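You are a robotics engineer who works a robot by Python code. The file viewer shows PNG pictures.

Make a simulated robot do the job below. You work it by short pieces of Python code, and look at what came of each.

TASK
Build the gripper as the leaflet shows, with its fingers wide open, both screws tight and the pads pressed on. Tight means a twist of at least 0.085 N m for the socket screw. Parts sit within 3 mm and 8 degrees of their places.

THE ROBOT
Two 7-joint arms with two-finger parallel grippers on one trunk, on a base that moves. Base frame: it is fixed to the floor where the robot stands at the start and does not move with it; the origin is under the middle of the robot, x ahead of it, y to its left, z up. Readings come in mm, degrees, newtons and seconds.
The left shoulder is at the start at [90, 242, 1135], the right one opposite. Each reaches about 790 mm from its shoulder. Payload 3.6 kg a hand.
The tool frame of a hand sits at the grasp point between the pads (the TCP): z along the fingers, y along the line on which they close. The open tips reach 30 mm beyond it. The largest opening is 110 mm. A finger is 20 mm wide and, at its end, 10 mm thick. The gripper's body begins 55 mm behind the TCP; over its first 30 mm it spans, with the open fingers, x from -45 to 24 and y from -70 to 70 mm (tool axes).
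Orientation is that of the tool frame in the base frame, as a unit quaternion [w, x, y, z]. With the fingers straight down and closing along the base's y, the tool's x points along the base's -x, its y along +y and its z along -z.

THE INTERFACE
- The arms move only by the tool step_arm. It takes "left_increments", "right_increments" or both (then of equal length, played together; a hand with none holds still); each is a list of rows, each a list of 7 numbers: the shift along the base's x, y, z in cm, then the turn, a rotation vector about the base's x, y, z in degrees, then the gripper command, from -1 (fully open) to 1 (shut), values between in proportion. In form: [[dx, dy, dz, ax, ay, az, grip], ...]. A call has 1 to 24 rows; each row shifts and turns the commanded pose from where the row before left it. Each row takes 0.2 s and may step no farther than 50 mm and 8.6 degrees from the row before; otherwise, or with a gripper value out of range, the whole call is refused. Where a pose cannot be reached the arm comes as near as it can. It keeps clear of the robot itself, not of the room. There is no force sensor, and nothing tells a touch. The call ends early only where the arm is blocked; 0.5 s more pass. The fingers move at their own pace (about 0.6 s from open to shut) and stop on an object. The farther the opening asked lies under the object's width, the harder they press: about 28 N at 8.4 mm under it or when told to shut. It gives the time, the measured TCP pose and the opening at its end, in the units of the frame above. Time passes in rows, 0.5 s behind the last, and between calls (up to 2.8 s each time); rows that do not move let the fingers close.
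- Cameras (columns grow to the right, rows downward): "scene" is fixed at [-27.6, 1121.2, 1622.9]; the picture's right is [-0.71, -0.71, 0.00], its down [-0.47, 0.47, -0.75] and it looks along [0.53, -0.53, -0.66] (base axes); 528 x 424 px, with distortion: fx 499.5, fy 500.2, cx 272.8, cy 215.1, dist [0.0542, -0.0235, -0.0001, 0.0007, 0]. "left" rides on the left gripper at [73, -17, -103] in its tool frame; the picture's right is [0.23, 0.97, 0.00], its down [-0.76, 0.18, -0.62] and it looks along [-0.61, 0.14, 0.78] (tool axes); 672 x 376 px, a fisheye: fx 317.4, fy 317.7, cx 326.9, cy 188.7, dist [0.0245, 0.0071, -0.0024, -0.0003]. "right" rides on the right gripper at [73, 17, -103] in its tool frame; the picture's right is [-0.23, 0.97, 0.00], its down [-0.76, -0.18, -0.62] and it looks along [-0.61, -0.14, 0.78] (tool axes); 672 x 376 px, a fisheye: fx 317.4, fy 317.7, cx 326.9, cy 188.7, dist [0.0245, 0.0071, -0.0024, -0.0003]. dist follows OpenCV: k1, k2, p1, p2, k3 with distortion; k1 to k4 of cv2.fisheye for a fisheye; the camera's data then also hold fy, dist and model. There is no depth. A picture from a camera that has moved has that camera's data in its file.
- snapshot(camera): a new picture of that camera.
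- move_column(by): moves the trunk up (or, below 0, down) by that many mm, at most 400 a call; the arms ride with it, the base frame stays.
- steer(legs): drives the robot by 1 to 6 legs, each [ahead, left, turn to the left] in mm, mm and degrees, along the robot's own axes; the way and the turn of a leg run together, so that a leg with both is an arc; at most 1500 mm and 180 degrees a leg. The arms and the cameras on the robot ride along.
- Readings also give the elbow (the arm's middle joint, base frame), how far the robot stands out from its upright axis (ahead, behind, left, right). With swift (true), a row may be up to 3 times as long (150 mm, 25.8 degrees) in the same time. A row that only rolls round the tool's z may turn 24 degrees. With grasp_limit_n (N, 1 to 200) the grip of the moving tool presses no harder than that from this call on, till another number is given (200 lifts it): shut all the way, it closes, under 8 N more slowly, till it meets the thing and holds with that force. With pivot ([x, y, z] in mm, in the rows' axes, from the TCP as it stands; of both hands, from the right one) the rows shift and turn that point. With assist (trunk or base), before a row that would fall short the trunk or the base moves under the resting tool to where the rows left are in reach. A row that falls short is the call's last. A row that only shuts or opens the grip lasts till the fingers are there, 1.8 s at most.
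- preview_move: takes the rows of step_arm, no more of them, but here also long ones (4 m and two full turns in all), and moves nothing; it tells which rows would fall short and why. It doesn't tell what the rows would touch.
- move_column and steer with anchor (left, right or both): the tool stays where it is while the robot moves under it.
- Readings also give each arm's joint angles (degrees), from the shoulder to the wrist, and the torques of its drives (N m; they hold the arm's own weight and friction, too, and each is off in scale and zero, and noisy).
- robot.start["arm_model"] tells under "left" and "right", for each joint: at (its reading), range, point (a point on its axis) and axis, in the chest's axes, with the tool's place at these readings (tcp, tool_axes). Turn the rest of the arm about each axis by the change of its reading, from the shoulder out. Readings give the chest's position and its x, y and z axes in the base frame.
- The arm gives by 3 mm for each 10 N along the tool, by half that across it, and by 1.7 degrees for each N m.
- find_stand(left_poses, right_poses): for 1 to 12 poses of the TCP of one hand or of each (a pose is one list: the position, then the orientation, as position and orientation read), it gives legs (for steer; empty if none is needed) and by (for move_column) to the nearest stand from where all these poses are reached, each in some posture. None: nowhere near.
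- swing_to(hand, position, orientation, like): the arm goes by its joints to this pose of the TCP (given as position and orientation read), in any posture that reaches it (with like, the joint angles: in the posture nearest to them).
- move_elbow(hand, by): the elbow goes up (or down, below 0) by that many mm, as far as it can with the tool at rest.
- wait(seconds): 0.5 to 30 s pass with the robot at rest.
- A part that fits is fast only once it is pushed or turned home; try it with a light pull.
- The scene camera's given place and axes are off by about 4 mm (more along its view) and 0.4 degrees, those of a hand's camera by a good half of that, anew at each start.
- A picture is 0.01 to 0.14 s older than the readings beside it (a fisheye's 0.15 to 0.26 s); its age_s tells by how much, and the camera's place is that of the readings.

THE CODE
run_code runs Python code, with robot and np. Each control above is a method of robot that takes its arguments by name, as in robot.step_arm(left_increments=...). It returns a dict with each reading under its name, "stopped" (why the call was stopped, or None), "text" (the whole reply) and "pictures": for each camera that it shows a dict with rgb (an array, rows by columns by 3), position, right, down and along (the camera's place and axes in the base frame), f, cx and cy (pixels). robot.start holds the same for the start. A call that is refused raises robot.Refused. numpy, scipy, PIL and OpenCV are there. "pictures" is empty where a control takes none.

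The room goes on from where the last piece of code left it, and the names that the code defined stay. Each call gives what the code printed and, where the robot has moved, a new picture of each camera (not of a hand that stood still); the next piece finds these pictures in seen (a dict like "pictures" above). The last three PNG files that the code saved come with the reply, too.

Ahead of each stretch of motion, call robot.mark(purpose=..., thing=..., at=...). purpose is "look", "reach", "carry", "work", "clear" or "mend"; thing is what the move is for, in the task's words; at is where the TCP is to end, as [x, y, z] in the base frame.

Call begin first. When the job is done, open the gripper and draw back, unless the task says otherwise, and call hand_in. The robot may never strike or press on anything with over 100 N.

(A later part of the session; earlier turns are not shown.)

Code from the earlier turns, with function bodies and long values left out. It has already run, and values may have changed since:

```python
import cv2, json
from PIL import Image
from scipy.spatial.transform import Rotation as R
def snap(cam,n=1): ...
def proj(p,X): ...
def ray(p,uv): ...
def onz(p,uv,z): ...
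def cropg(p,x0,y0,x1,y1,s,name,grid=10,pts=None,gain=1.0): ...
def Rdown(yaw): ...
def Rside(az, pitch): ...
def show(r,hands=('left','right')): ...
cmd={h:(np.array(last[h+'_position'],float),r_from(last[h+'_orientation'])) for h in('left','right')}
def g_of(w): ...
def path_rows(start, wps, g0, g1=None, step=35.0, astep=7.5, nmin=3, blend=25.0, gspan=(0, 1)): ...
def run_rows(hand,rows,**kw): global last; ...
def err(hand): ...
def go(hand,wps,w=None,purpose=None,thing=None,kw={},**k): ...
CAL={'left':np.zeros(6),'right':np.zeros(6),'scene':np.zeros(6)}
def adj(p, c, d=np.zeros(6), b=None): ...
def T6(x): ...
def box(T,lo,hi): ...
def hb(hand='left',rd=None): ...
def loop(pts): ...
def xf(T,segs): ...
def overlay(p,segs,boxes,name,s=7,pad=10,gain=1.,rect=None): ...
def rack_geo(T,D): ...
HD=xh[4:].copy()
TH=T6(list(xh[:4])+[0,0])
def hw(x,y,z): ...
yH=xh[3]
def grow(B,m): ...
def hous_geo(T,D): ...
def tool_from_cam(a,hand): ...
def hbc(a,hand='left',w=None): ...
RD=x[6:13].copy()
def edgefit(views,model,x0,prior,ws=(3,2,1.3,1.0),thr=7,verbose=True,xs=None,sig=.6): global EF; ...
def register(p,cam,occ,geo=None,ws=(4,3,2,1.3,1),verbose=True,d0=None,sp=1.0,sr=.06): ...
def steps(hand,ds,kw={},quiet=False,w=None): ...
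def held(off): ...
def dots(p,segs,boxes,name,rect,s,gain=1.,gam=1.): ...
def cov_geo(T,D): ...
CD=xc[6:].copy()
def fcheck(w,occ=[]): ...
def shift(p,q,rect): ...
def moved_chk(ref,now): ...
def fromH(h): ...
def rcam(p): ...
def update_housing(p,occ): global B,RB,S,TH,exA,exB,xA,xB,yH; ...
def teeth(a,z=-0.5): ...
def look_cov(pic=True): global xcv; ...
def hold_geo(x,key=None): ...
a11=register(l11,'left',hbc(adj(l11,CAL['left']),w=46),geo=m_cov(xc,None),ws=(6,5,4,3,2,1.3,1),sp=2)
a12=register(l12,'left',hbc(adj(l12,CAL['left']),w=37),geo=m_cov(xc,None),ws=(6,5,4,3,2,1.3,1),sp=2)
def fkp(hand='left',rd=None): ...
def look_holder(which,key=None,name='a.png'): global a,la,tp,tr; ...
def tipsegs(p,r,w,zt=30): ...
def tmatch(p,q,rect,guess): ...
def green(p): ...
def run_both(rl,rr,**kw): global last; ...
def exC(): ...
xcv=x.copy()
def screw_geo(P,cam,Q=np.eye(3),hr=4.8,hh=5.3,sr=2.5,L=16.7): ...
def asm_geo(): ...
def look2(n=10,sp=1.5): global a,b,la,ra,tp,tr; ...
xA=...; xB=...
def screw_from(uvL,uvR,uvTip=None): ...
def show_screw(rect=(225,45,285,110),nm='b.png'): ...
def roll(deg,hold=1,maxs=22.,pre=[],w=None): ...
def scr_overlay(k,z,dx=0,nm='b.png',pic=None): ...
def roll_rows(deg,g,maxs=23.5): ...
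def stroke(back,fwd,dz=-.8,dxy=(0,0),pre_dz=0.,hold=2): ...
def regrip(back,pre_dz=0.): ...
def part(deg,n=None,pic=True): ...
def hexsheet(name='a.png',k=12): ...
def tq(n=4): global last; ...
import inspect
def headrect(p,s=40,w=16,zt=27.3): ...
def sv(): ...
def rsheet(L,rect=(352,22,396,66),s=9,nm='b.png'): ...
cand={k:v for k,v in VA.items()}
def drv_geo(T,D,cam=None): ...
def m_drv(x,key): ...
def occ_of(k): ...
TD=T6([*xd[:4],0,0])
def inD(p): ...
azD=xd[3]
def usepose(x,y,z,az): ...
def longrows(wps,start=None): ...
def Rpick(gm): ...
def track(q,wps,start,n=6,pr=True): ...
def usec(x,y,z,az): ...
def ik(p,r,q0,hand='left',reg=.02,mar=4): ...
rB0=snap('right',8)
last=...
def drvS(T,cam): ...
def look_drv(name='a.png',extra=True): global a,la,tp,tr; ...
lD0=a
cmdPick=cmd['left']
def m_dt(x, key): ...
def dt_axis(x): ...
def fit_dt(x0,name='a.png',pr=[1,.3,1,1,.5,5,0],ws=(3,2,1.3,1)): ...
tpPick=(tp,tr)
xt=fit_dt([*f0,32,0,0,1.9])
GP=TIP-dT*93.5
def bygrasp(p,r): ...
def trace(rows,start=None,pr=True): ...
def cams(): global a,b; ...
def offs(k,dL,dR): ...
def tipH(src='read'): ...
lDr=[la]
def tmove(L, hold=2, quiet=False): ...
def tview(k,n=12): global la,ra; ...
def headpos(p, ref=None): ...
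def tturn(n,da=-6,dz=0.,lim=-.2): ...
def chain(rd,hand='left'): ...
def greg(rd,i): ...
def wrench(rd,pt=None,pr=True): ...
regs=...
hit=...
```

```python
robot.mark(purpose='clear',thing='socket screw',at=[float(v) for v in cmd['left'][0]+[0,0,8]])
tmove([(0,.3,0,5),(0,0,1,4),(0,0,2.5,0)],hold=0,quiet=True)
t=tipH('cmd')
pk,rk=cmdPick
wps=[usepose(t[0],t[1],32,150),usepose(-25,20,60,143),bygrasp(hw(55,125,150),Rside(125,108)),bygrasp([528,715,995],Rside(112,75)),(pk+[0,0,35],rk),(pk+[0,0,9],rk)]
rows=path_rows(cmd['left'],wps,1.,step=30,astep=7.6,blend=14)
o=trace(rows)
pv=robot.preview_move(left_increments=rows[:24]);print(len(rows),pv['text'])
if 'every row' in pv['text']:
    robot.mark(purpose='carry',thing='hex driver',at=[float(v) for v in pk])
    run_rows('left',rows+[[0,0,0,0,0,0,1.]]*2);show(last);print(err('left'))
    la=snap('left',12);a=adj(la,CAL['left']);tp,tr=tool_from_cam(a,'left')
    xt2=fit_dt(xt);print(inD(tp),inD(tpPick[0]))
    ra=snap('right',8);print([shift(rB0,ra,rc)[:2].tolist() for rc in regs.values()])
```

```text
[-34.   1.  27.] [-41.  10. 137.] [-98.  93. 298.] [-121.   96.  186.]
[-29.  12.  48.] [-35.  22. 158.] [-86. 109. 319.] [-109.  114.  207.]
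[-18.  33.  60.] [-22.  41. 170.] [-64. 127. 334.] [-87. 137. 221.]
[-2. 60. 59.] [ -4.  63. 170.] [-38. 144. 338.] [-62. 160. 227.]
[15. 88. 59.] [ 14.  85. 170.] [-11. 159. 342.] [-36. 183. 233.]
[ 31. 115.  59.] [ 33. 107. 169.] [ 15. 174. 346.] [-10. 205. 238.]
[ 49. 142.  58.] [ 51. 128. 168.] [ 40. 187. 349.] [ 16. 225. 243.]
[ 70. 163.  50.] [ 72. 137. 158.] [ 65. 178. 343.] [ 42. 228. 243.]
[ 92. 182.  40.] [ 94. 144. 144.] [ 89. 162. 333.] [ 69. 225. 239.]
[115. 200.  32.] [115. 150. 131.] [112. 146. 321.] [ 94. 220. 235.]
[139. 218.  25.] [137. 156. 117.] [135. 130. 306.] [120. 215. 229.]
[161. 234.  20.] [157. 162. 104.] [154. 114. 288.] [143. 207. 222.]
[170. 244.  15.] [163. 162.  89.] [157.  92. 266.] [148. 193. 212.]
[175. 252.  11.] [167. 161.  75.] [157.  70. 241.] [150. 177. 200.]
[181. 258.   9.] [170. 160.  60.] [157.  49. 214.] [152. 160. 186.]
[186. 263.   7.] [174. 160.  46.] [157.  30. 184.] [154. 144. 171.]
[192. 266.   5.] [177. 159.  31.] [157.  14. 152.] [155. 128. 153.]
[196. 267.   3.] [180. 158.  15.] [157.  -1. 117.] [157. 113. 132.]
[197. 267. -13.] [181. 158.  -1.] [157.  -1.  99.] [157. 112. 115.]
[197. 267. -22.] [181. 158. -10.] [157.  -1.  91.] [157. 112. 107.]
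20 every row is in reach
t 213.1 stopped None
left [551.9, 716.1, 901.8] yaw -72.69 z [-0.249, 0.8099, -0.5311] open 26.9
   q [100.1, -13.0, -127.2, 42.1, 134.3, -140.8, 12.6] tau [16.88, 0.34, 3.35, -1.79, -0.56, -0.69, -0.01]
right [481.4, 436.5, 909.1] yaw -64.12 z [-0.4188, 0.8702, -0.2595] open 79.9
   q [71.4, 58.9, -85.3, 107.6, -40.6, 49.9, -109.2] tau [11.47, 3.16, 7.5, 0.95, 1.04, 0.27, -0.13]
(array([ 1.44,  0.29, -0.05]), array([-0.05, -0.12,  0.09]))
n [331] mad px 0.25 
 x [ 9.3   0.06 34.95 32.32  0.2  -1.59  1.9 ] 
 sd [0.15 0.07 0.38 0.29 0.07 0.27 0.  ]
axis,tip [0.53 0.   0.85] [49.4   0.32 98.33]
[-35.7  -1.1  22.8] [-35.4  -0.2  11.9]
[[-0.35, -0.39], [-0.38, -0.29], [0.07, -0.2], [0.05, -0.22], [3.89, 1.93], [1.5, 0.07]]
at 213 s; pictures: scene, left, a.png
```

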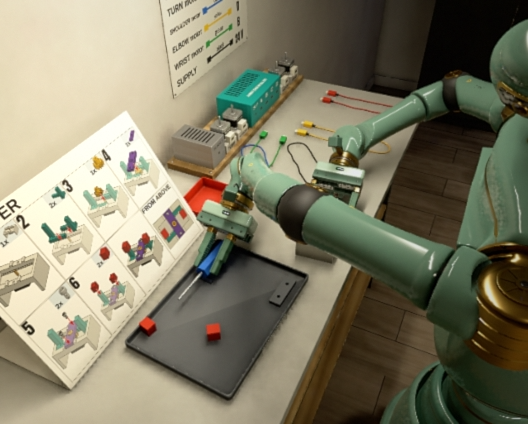

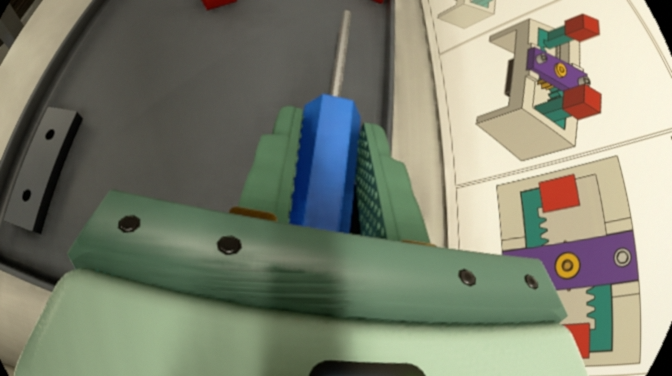

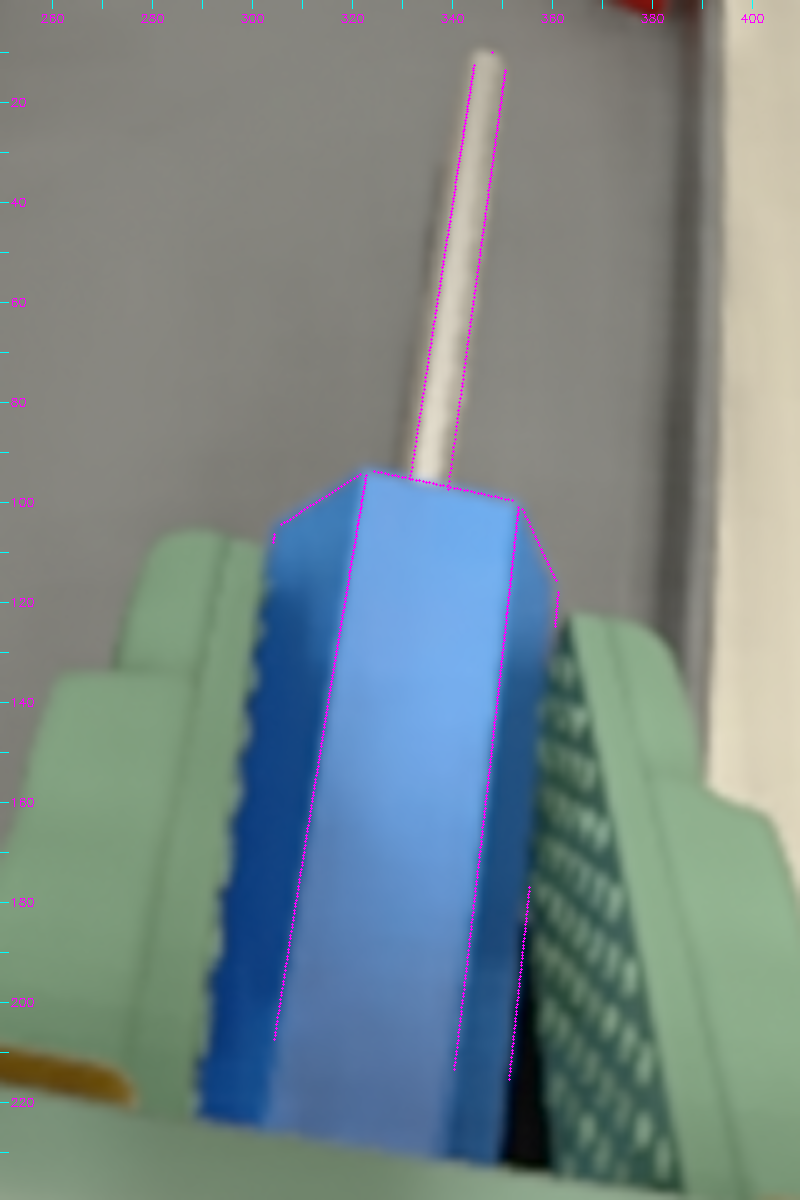

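```python
steps('left',[TD[1]@np.array([0,.4,-4.5]),TD[1]@np.array([0,0,-3.2]),[0,0,-1.6],[0,0,0]])
print(wrench(last,pt=GP))
robot.mark(purpose='clear',thing='hex driver',at=[float(v) for v in cmd['left'][0]+[0,0,35]])
steps('left',[],w=35) if False else run_rows('left',[[0,0,0,0,0,0,g_of(35)]])
print(last['left_opening'])
sc=adj(snap('scene',20),CAL['scene']);cand['scn']=sc;cand['lD0']=lD0
for i in(0,1,5,7): cand['d%d'%i]=adj(lDr[i],CAL['left'])
for nm in['l11','l12','a11','a12']:
    if nm in globals(): print(nm,np.round(globals()[nm]['position']))
for k,v in cand.items():
    uv=proj(v,np.array([[425.4,818,886],[520,893,884.]]))
    print(k,np.round(v['position']),np.round(uv).tolist(),np.round(np.linalg.norm(v['position']-np.array([[425.4,818,886],[520,893,884.]]),axis=1)))
cropg(sc,130,305,230,350,12,'a.png',gain=1.2)
```

```text
t 214.0 stopped None
left [551.2, 716.1, 894.0] yaw -72.58 z [-0.2494, 0.8093, -0.5318] open 26.9
   q [98.8, -13.1, -127.2, 41.5, 133.0, -140.0, 12.4] tau [16.7, 0.18, 3.07, -1.8, -0.46, -0.75, -0.01]
   err [1.12 0.4  1.45] [-0.08 -0.16  0.15]
t 214.0 F,T applied [-1.034, 0.855, 0.762, 0.07] sd [0.973, 0.789, 0.838, 0.079] j7 coef 0.53 res [ 0.44  0.61 -0.14 -0.02  0.08 -0.08  0.03]
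[-1.03  0.86  0.76  0.07]
35.0
l11 [ 333.  737. 1024.]
l12 [ 335.  736. 1000.]
a11 [ 336.  738. 1024.]
a12 [ 338.  737. 1001.]
sc0 [ -27. 1122. 1623.] [[213.0, 328.0], [147.0, 322.0]] [917. 948.]
l0 [ 229.  441. 1244.] [[525.0, 185.0], [525.0, 230.0]] [556. 647.]
r0 [ 336.   66. 1296.] [[709.0, 25.0], [715.0, 67.0]] [861. 942.]
r1 [ 270.  553. 1295.] [[487.0, 116.0], [501.0, 171.0]] [512. 589.]
l1 [  43.  864. 1245.] [[170.0, 192.0], [196.0, 243.0]] [527. 599.]
r2 [ 474.  257. 1053.] [[337.0, 16.0], [386.0, -1.0]] [587. 659.]
l2 [ 522.  580. 1193.] [[395.0, 187.0], [318.0, 227.0]] [400. 439.]
l3 [ 528.  575. 1066.] [[420.0, 274.0], [320.0, 311.0]] [319. 366.]
r4 [ 474.  258. 1054.] [[337.0, 17.0], [386.0, -0.0]] [586. 659.]
l4 [ 510.  602. 1030.] [[408.0, 291.0], [294.0, 328.0]] [273. 325.]
l5 [ 515.  600. 1028.] [[413.0, 294.0], [298.0, 330.0]] [276. 327.]
l6 [ 416.  409. 1086.] [[574.0, 251.0], [534.0, 302.0]] [456. 535.]
r7 [ 474.  258. 1055.] [[337.0, 17.0], [386.0, -0.0]] [587. 659.]
l7 [ 457.  936. 1063.] [[298.0, 166.0], [443.0, 44.0]] [216. 195.]
l8 [ 457.  937. 1029.] [[294.0, 199.0], [466.0, 62.0]] [189. 164.]
l9 [ 321.  777. 1035.] [[251.0, 167.0], [261.0, 284.0]] [186. 275.]
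lB [ 379.  487. 1066.] [[538.0, 258.0], [497.0, 314.0]] [380. 467.]
h1 [ 486.  439. 1057.] [[95.0, 279.0], [23.0, 250.0]] [420. 487.]
h0 [ 499.  476. 1056.] [[-10.0, 166.0], [-74.0, 100.0]] [389. 452.]
scn [ -27. 1122. 1623.] [[213.0, 328.0], [147.0, 322.0]] [917. 948.]
lD0 [ 548.  661. 1036.] [[219.0, -5.0], [372.0, -8.0]] [249. 279.]
d0 [ 364.  468. 1092.] [[631.0, 102.0], [590.0, 152.0]] [410. 498.]
d1 [ 354.  490. 1089.] [[665.0, 79.0], [629.0, 137.0]] [393. 482.]
d5 [ 302.  442. 1089.] [[598.0, 132.0], [565.0, 171.0]] [445. 542.]
d7 [ 301.  440. 1086.] [[598.0, 133.0], [565.0, 171.0]] [445. 542.]
at 215 s; pictures: scene, left, a.png
```

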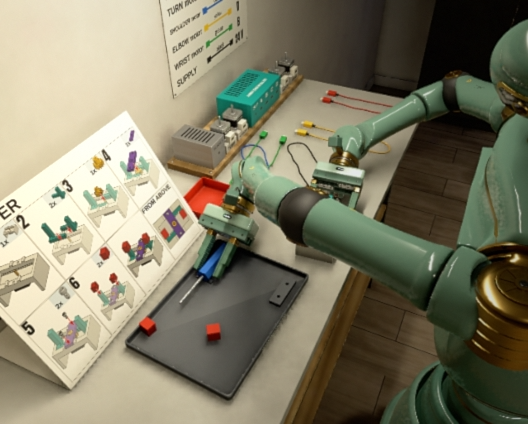

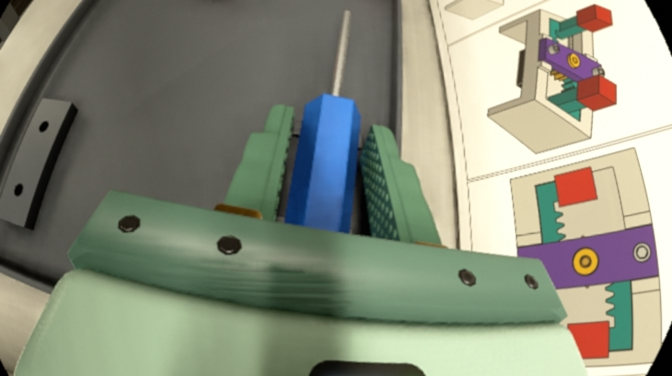

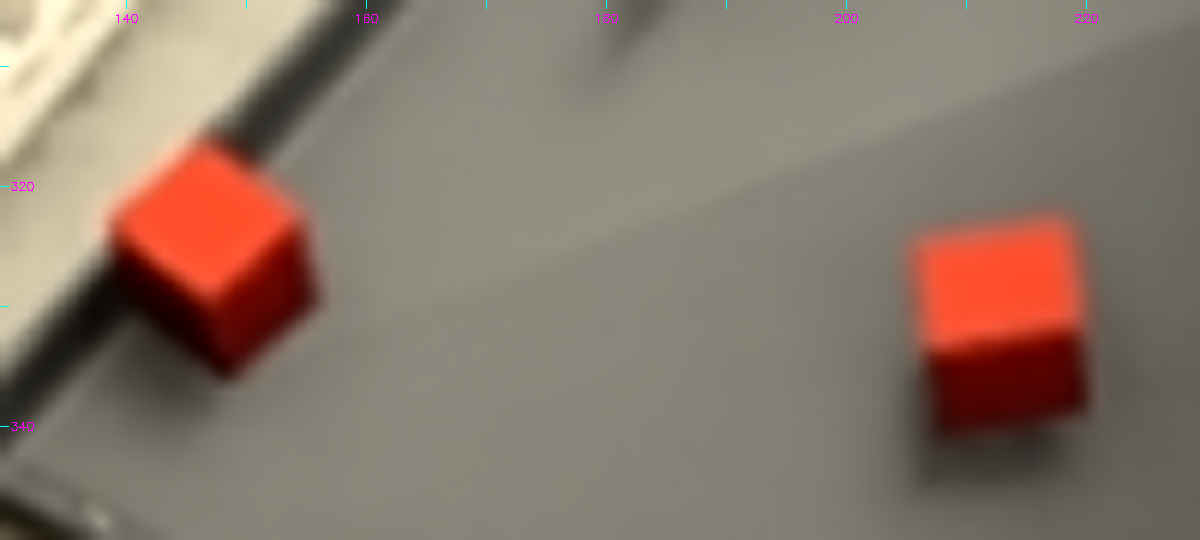

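```python
cand['a11']=a11;cand['a12']=a12
def tile(keys,P,name,h=38,s=6):
    ims=[]
    for k in keys:
        u,v=proj(cand[k],np.array([P],float))[0];x0=int(np.clip(u-h,0,672-2*h));y0=int(np.clip(v-h,0,376-2*h))
        c=cropg(cand[k],x0,y0,x0+2*h,y0+2*h,s,name);cv2.putText(c,k,(20,2*h*s-10),0,.7,(0,255,0),2);ims.append(c)
    while len(ims)%3: ims.append(ims[0]*0)
    Image.fromarray(np.concatenate([np.concatenate(ims[i:i+3],1) for i in range(0,len(ims),3)],0)).save(name)
tile(['l7','l8','l9','a11','a12','l2'],[425.4,818,878],'a.png')
tile(['l7','l8','l2','d0','d1','lD0'],[520,893,878],'b.png')
```

```text
at 215 s; pictures: a.png, b.png
```

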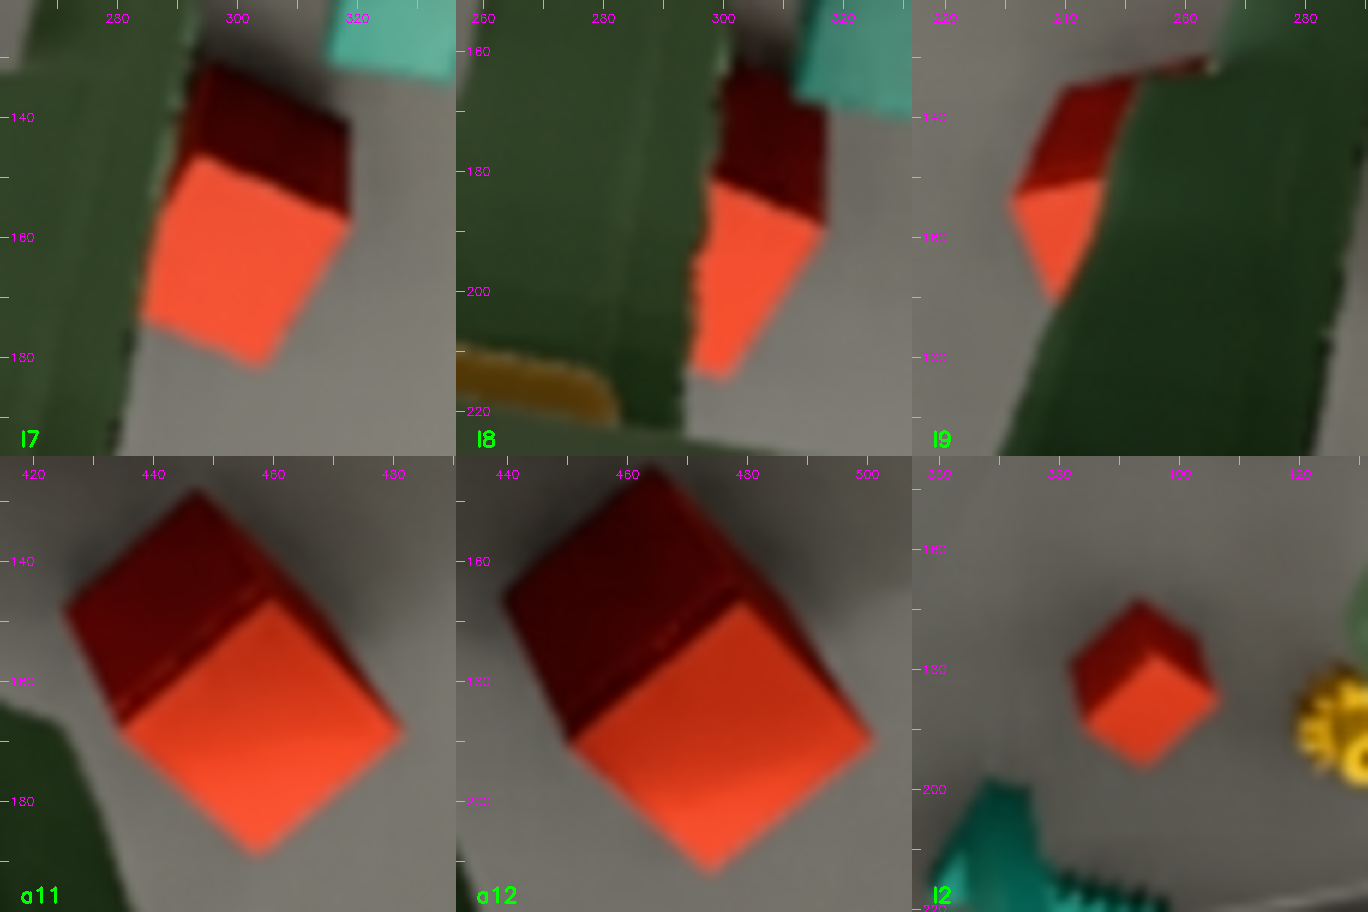

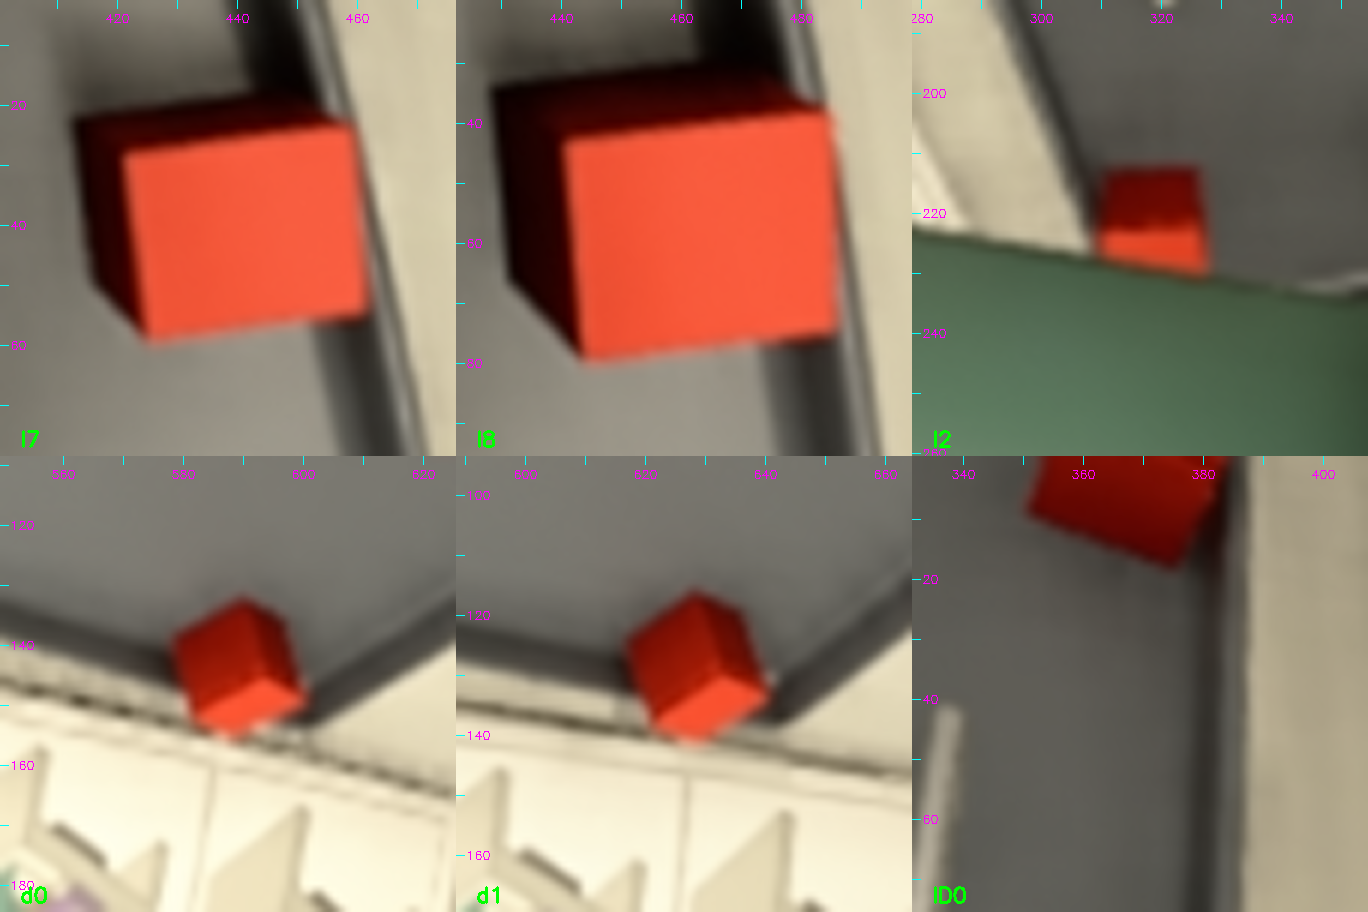

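```python
for k,uvs,z in[('a11',[(459.5,146),(481.8,168.5),(457,189),(434.3,168.3)],885.5),('a12',[(479,166.5),(501,189.7),(473.5,211.7),(450.3,190)],885.5),('l7',[(421,28),(458.7,23),(461.5,54.3),(424.7,59.5)],885.5),('l8',[(440,43),(484.3,37.5),(485.7,74.3),(443.5,79.3)],885.5)]:
    P=np.array([onz(cand[k],uv,z) for uv in uvs]);e=np.roll(P,-1,0)-P
    print(k,P.mean(0),np.linalg.norm(e,axis=1),np.degrees(np.arctan2(e[:,1],e[:,0])))
def pad_geo(T,D):
    lx,ly,h=D;c=[(lx,ly),(-lx,ly),(-lx,-ly),(lx,-ly)]
    S=loop([(*q,0) for q in c])+loop([(*q,-h) for q in c])+[((*q,0),(*q,-h)) for q in c]
    return xf(T,S),[box(T,(-lx,-ly,-h),(lx,ly,0))]
```

```text
a11 [424.94 818.56 885.5 ] [22.9  19.11 22.74 18.66] [  55.81  -34.47 -125.32  146.02]
a12 [424.76 818.2  885.5 ] [22.46 18.91 22.89 18.31] [  55.72  -33.27 -125.8   145.43]
l7 [518.91 894.9  885.5 ] [22.64 19.03 23.02 18.9 ] [   7.33  -81.76 -172.99   97.09]
l8 [518.43 894.94 885.5 ] [22.6  18.93 22.65 18.34] [   7.72  -81.55 -173.78   98.35]
at 215 s; pictures: none, as the robot has not moved
```

```python
def m_pad(x,key): return pad_geo(T6([*x[:4],0,0]),x[4:7])
x1=edgefit([(cand[k],[],k) for k in['a11','a12','l2','scn','d0']],m_pad,[424.8,818.3,885.5,55.5,11.4,9.4,22],[2,2,2,3,.5,.5,2],ws=(2.5,2,1.3,1))
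x2=edgefit([(cand[k],[],k) for k in['l7','l8','scn','d0','lD0']],m_pad,[518.7,894.9,885.5,7.7,11.4,9.4,22],[2,2,2,3,.5,.5,2],ws=(2.5,2,1.3,1))
overlay(cand['a12'],*m_pad(x1,0),'a.png',8);overlay(cand['l8'],*m_pad(x2,0),'b.png',8)
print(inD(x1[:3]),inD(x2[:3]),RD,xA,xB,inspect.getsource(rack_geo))
for uv in[(462,10),(466,40),(472,80)]: print(inD(onz(cand['l7'],uv,873)))
cropg(la,440,0,660,150,6,'c.png')
```

```text
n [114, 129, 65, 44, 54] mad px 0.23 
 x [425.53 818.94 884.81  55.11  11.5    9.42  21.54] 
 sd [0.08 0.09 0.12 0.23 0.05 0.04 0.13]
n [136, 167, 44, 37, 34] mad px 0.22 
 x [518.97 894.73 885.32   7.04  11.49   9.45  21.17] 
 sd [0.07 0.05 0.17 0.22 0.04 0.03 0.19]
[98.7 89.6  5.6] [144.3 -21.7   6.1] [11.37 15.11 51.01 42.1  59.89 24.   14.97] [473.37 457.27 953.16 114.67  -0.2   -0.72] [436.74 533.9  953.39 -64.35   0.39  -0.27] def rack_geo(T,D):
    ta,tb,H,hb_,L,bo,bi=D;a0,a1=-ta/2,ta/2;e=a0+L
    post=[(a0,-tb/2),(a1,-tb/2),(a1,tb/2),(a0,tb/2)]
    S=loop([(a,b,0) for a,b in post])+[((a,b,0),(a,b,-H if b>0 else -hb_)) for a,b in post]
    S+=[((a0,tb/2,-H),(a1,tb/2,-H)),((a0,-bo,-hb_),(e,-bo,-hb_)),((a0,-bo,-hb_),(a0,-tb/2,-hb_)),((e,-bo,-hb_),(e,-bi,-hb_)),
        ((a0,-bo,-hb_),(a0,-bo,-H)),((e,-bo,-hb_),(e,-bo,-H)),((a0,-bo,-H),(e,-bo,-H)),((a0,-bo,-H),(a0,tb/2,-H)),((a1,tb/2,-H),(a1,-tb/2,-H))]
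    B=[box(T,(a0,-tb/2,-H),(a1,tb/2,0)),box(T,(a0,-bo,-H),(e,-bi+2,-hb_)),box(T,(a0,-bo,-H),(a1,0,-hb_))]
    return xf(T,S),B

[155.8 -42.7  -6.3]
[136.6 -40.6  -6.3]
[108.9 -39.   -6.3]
at 215 s; pictures: a.png, b.png, c.png
```

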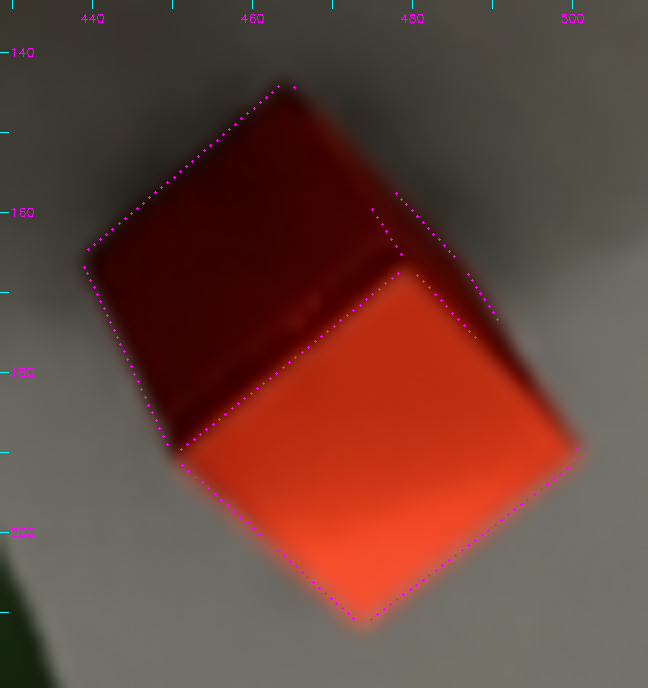

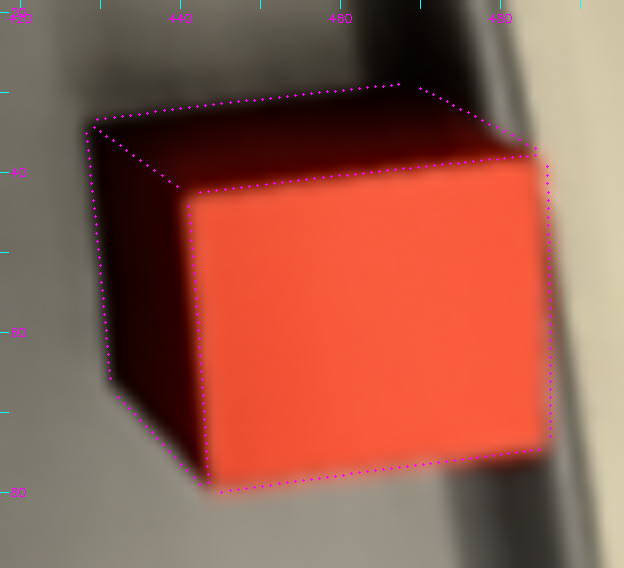

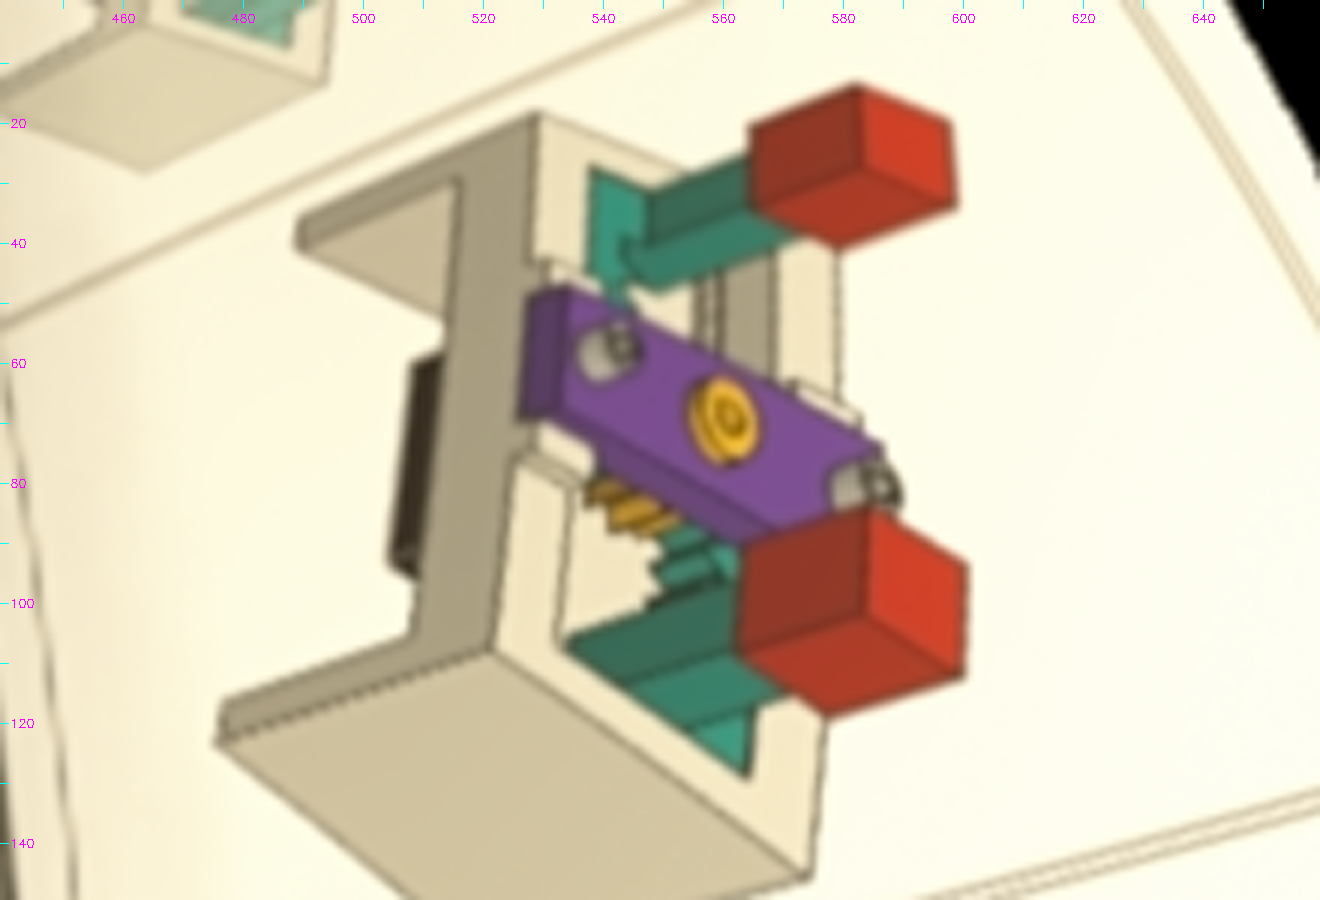

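```python
BR=onz(sc,(203,230),860);BL=onz(sc,(70,389),860);e=(BL-BR)/np.linalg.norm(BL-BR)
v=ray(sc,(126,110))[0];TR=sc['position']+v*((BR-sc['position'])@e)/(v@e);print(TR,inD(TR),inD(BR))
nL=np.cross(e,TR-BR);nL/=np.linalg.norm(nL);nL*=np.sign(nL[2]);print(nL)
PD=[11.5,9.43,21.3];ZP=20.
P2=np.array([x2[0],x2[1],885.1]);ps2=x2[3];P1=np.array([x1[0],x1[1],885.0]);ps1=x1[3]-90
p0,r0=cmd['left']
hov=P2+[0,0,ZP+22]
wps=[(p0+[0,0,38],r0),(np.array([520,790,975.]),Rside(azD+25,70)),(hov+[-4,-8,25],Rdown(ps2-8)),(hov,Rdown(ps2))]
rows=path_rows(cmd['left'],wps,g_of(35),g_of(30),step=32,astep=7.7,blend=18,gspan=(.3,.9))
p,r=cmd['left'];C=np.array([[x,y,z] for x in(-45,24) for y in(-70,70) for z in(-55,-85)]+[[x,y,30] for x in(-10,10) for y in(-28,28)]+[[95,-40,-110],[95,10,-110]])
for x in rows:
    p=p+np.array(x[:3])*10;r=R.from_rotvec(np.radians(x[3:6]))*r;Q=p+r.apply(C)
    print(inD(p),'leaflet gap %.0f'%((Q-BR)@nL).min(),'wrist gap %.0f'%((p+r.apply([0,0,-190])-BR)@nL),'low %.0f'%Q[:,2].min())
print(robot.preview_move(left_increments=longrows(wps+[(P2+[0,0,ZP],Rdown(ps2)),(P2+[0,0,80],Rdown(ps2)),(hw(0,42,90),Rdown(yH)),(hw(0,42,55),Rdown(yH))]))['text'])
```

```text
[ 798.42  705.95 1124.12] [-117.  -234.8  244.9] [-126.2  -87.4  -19.3]
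[-0.82 -0.3   0.49]
[-36.1   0.1  27.1] leaflet gap 32 wrist gap 151 low 882
[-33.3   0.4  49.9] leaflet gap 43 wrist gap 162 low 904
[-21.5   1.5  59.4] leaflet gap 48 wrist gap 168 low 911
[-8.3  2.7 66.8] leaflet gap 53 wrist gap 173 low 917
[ 4.8  3.9 74.1] leaflet gap 57 wrist gap 178 low 923
[17.9  5.1 81.4] leaflet gap 61 wrist gap 184 low 929
[31.   6.3 88.7] leaflet gap 66 wrist gap 190 low 936
[44.2  6.8 94.2] leaflet gap 70 wrist gap 195 low 942
[57.8  4.1 92.3] leaflet gap 66 wrist gap 192 low 939
[71.4  0.7 89. ] leaflet gap 63 wrist gap 189 low 936
[85.1 -2.6 85.7] leaflet gap 61 wrist gap 187 low 933
[98.7 -5.9 82.4] leaflet gap 59 wrist gap 186 low 930
[112.3  -9.3  79. ] leaflet gap 59 wrist gap 185 low 927
[126.  -12.6  75.7] leaflet gap 60 wrist gap 185 low 924
[138.  -16.5  68.3] leaflet gap 59 wrist gap 183 low 918
[142.5 -20.   54.8] leaflet gap 51 wrist gap 173 low 904
[144.3 -21.7  47.8] leaflet gap 47 wrist gap 168 low 897
every row is in reach
at 215 s; pictures: scene
```

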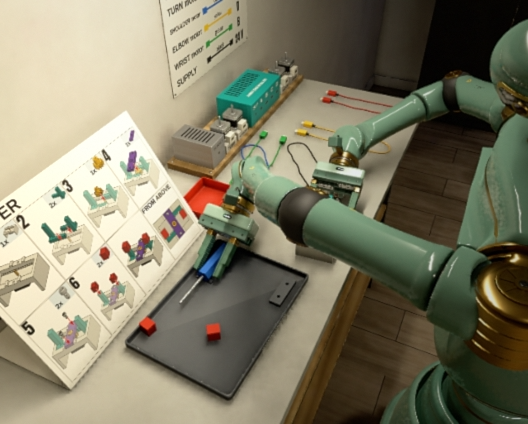

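```python
robot.mark(purpose='reach',thing='pad',at=[float(v) for v in P2+[0,0,ZP]])
run_rows('left',rows+[[0,0,0,0,0,0,g_of(30)]]*2);show(last,('left',));print(err('left'))
def fit_pad(x0,name='a.png',pr=[2,2,.5,2,0,0,0],ws=(4,3,2,1.3,1),occ=None):
    x=edgefit([(a,grow(hbc(a),.8) if occ is None else occ)],m_pad,x0,pr,ws=ws,thr=5)
    S,B=m_pad(x,0);overlay(a,S,B+hbc(a),name,10,pad=25,gain=1.1)
    o=tr.inv().apply(x[:3]-tp);M=tr.as_matrix();dy=(x[3]-np.degrees(np.arctan2(-M[1,0],-M[0,0]))+45)%90-45
    print('pad top in tool',o,'yaw rel',round(dy,2));return x,o,dy
def lsnap(n=12):
    global la,a,tp,tr
    la=snap('left',n);a=adj(la,CAL['left']);tp,tr=tool_from_cam(a,'left')
lsnap();xp,o,dy=fit_pad([*P2,ps2,*PD],pr=[2,2,1.5,2,0,0,0]);lP2=[a]
```

```text
t 218.5 stopped None
left [518.9, 896.2, 927.3] yaw 6.88 z [-0.0021, 0.0019, -1.0] open 30.7
   q [109.5, 36.2, -109.7, 64.8, 131.2, -95.6, 41.9] tau [16.46, -0.3, 6.25, -0.28, 0.01, 0.1, -0.08]
(array([-0.07,  1.47,  0.2 ]), array([ 0.11,  0.12, -0.16]))
n [103] mad px 0.24 
 x [518.96 893.59 885.47   7.3   11.5    9.43  21.3 ] 
 sd [0.22 0.11 0.5  0.4  0.   0.   0.  ]
pad top in tool [-0.1  -3.21 40.43] yaw rel 0.51
at 219 s; pictures: scene, left, a.png
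```

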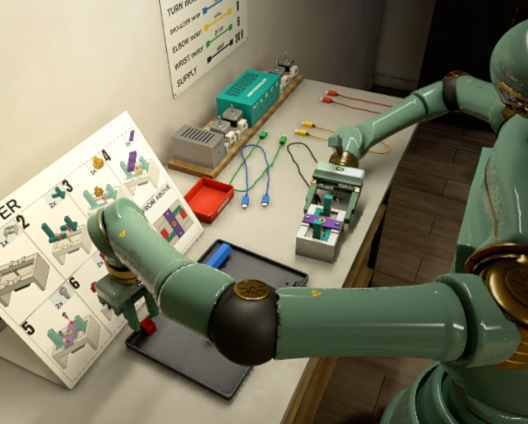

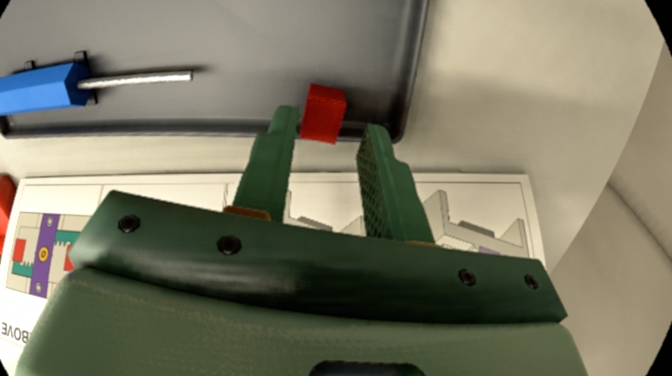

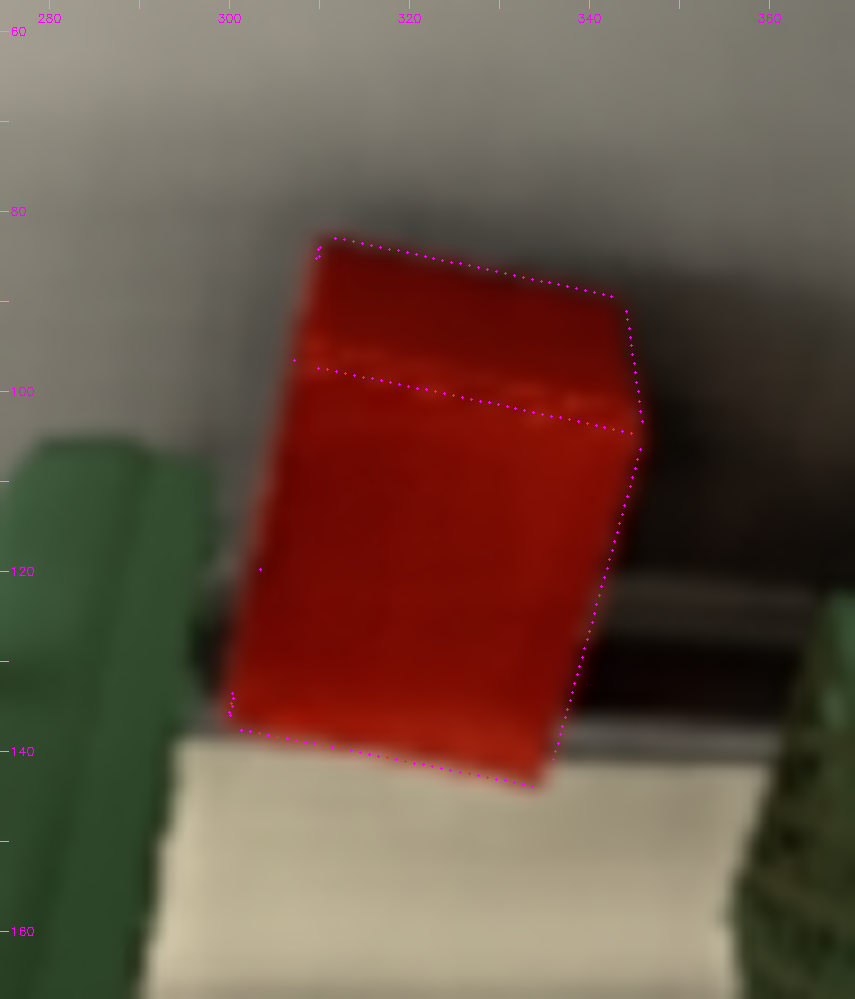

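```python
d=np.r_[xp[:2]-tp[:2],-(o[2]-ZP-.4)]
steps('left',[np.r_[d[:2]*.6,d[2]*.25,.3],np.r_[d[:2]*.4,d[2]*.35,.2],[0,0,d[2]*.27],[0,0,d[2]*.13],[0,0,0],[0,0,0]])
lsnap();xp,o,dy=fit_pad(xp,pr=[2,2,1.5,2,0,0,0]);lP2.append(a)
```

```text
t 219.8 stopped None
left [520.3, 889.5, 907.7] yaw 7.34 z [-0.0023, 0.0039, -1.0] open 30.7
   q [107.4, 35.8, -109.7, 65.2, 129.2, -93.0, 42.3] tau [15.88, -0.07, 6.26, -0.23, 0.07, 0.01, -0.05]
   err [ 1.05 -2.13  0.63] [ 0.22  0.13 -0.21]
n [143] mad px 0.24 
 x [518.81 893.41 885.38   7.22  11.5    9.43  21.3 ] 
 sd [0.19 0.11 0.36 0.35 0.   0.   0.  ]
pad top in tool [ 0.14  3.22 21.01] yaw rel -0.14
at 220 s; pictures: scene, left, a.png
```

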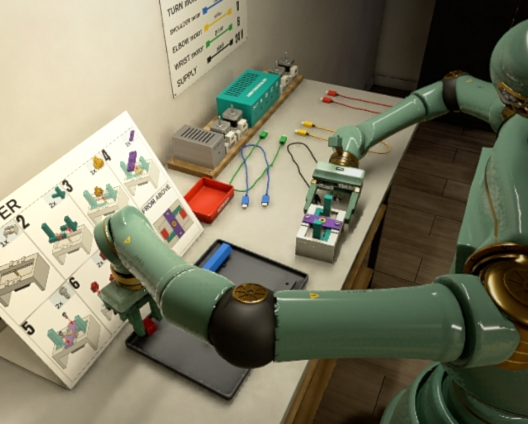

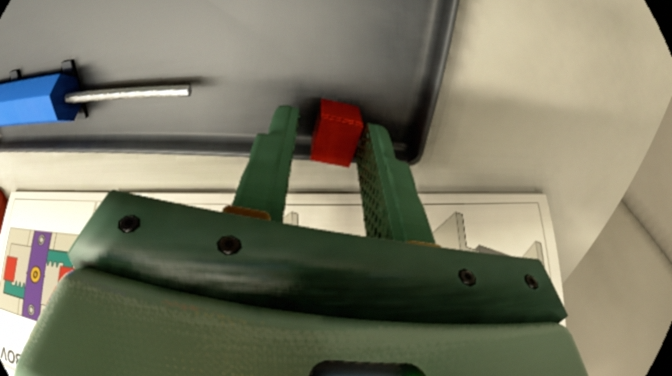

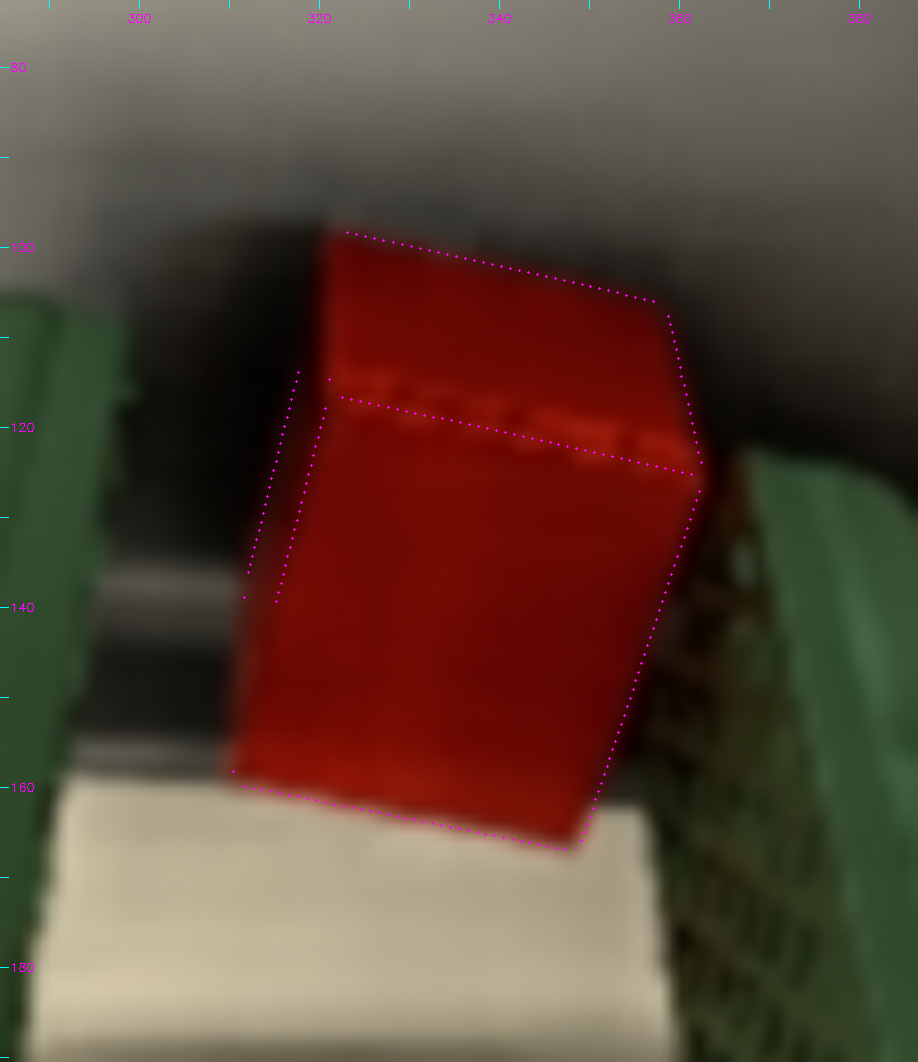

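```python
d=np.r_[(xp[:2]-tp[:2])*.65,-.6]
steps('left',[d,[0,0,0]],w=0)
steps('left',[[0,0,0]],quiet=True)
lsnap();xp,o,dy=fit_pad([*(tp+tr.apply([.1,0,20.5])),xp[3],*PD],pr=[1.5,1,1,2,0,0,0],occ=grow(hbc(a),.3));lP2.append(a)
```

```text
t 220.9 stopped None
left [521.0, 893.5, 905.5] yaw 7.34 z [-0.0042, 0.0037, -1.0] open 18.3
   q [107.2, 35.8, -109.6, 64.7, 129.3, -93.2, 41.9] tau [15.8, -1.02, 6.33, -0.75, 0.13, -0.05, -0.05]
   err [ 2.18 -0.22 -0.97] [ 0.21  0.24 -0.21]
n [82] mad px 0.23 
 x [518.84 892.38 884.66   8.52  11.5    9.43  21.3 ] 
 sd [0.21 0.17 0.41 0.62 0.   0.   0.  ]
pad top in tool [-0.19  0.14 20.89] yaw rel 1.16
at 221 s; pictures: scene, left, a.png
```

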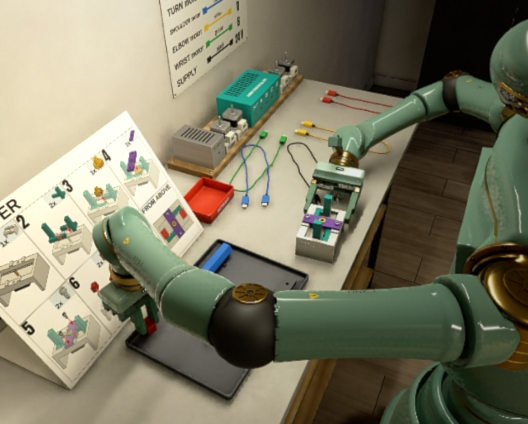

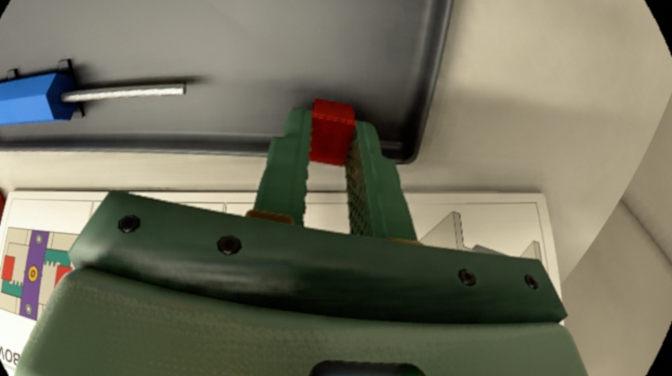

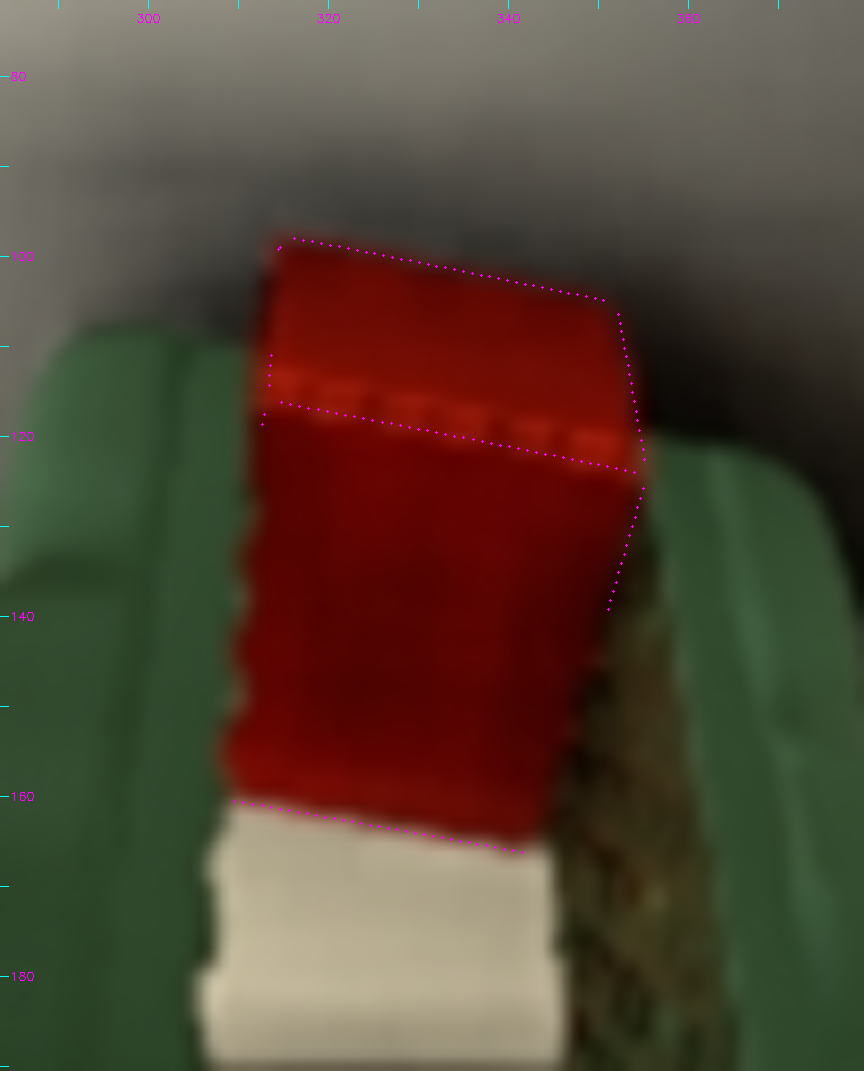

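```python
POFF=np.array([-.1,.1,20.7]);padref=la
p0,r0=cmd['left']
wps=[(p0+[-3,0,40],r0),(hw(60,200,105),Rdown(20)),(hw(0,55,108),Rdown(yH)),(hw(-1.2,42.2,98),Rdown(yH))]
go('left',wps,purpose='carry',thing='pad',step=36,blend=20)
steps('left',[[0,0,0]]*2,quiet=True)
def look3(n=12,sp=2.,name='a.png',rect=(225,0,450,225),s=5):
    global la,ra,a,tp,tr
    la=snap('left',n);ra=snap('right',n);a0=adj(la,CAL['left']);t0_,r0_=tool_from_cam(a0,'left')
    pb=box((t0_,r0_.as_matrix()),(-13,-13,POFF[2]-1),(13,13,POFF[2]+22.5))
    S,B=hous_geo(TH,HD);s_,b_=cov_geo(T6(xcv),CD);G=(np.r_[S,s_],B+b_+[box(TH,(-8,-8,7),(8,8,11))]+[box(TH,(x-5.5,-5.5,7),(x+5.5,5.5,13.5)) for x in(-32,32)]+grow(sum([rack_geo(T6(xx),RD)[1] for xx in(xA,xB)],[]),.8)+EXTRA)
    a=register(la,'left',grow(hbc(a0),2.5)+[pb]+grow(hb('right'),2),geo=G,ws=(6,4,3,2,1.3,1),sp=sp,sr=.2,d0=globals().get('D0',np.zeros(6)))
    tp,tr=tool_from_cam(a,'left')
    print('tcp H',(tp-TH[0])@TH[1],'fk',(fkp()-TH[0])@TH[1],'cmd',(cmd['left'][0]-TH[0])@TH[1],'sd',EF['sd'])
    print('pad mouth H',held(POFF+[0,0,21.3]),'tool axes in H',np.round(np.degrees(TH[1].T@tr.as_matrix()[:,2])[:2],2),'yaw',np.degrees(np.arctan2(*(-TH[1].T@tr.as_matrix()[:,0])[1::-1])))
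    return G,pb
EXTRA=[];G,pb=look3()
s1,b1=rack_geo(T6(xB),RD)
dots(a,np.r_[G[0],s1[:8]],hbc(a)+[pb],'a.png',(200,0,460,230),5,gam=.9)
```

```text
t 224.4 stopped None
left [438.1, 532.3, 1009.3] yaw 25.29 z [0.0011, 0.0043, -1.0] open 18.3
   q [132.5, 8.2, -111.2, 102.5, 142.3, -83.1, 112.3] tau [11.87, 3.12, 6.47, -1.87, 0.0, 0.12, -0.03]
   err [ 2.16 -0.59 -0.43] [ 0.25 -0.06 -0.19]
reg left [ 1.06  1.05  0.23  0.15 -0.04 -0.49] [291] 0.25
tcp H [ 2.07 40.79 97.35] fk [ 0.59 40.23 97.27] cmd [-1.2 42.2 98. ] sd [0.53 0.5  0.25 0.13 0.15 0.06]
pad mouth H [ 2.39 41.12 55.36] tool axes in H [0.29 0.3 ] yaw -0.6140208484091285
at 225 s; pictures: scene, left, a.png
```

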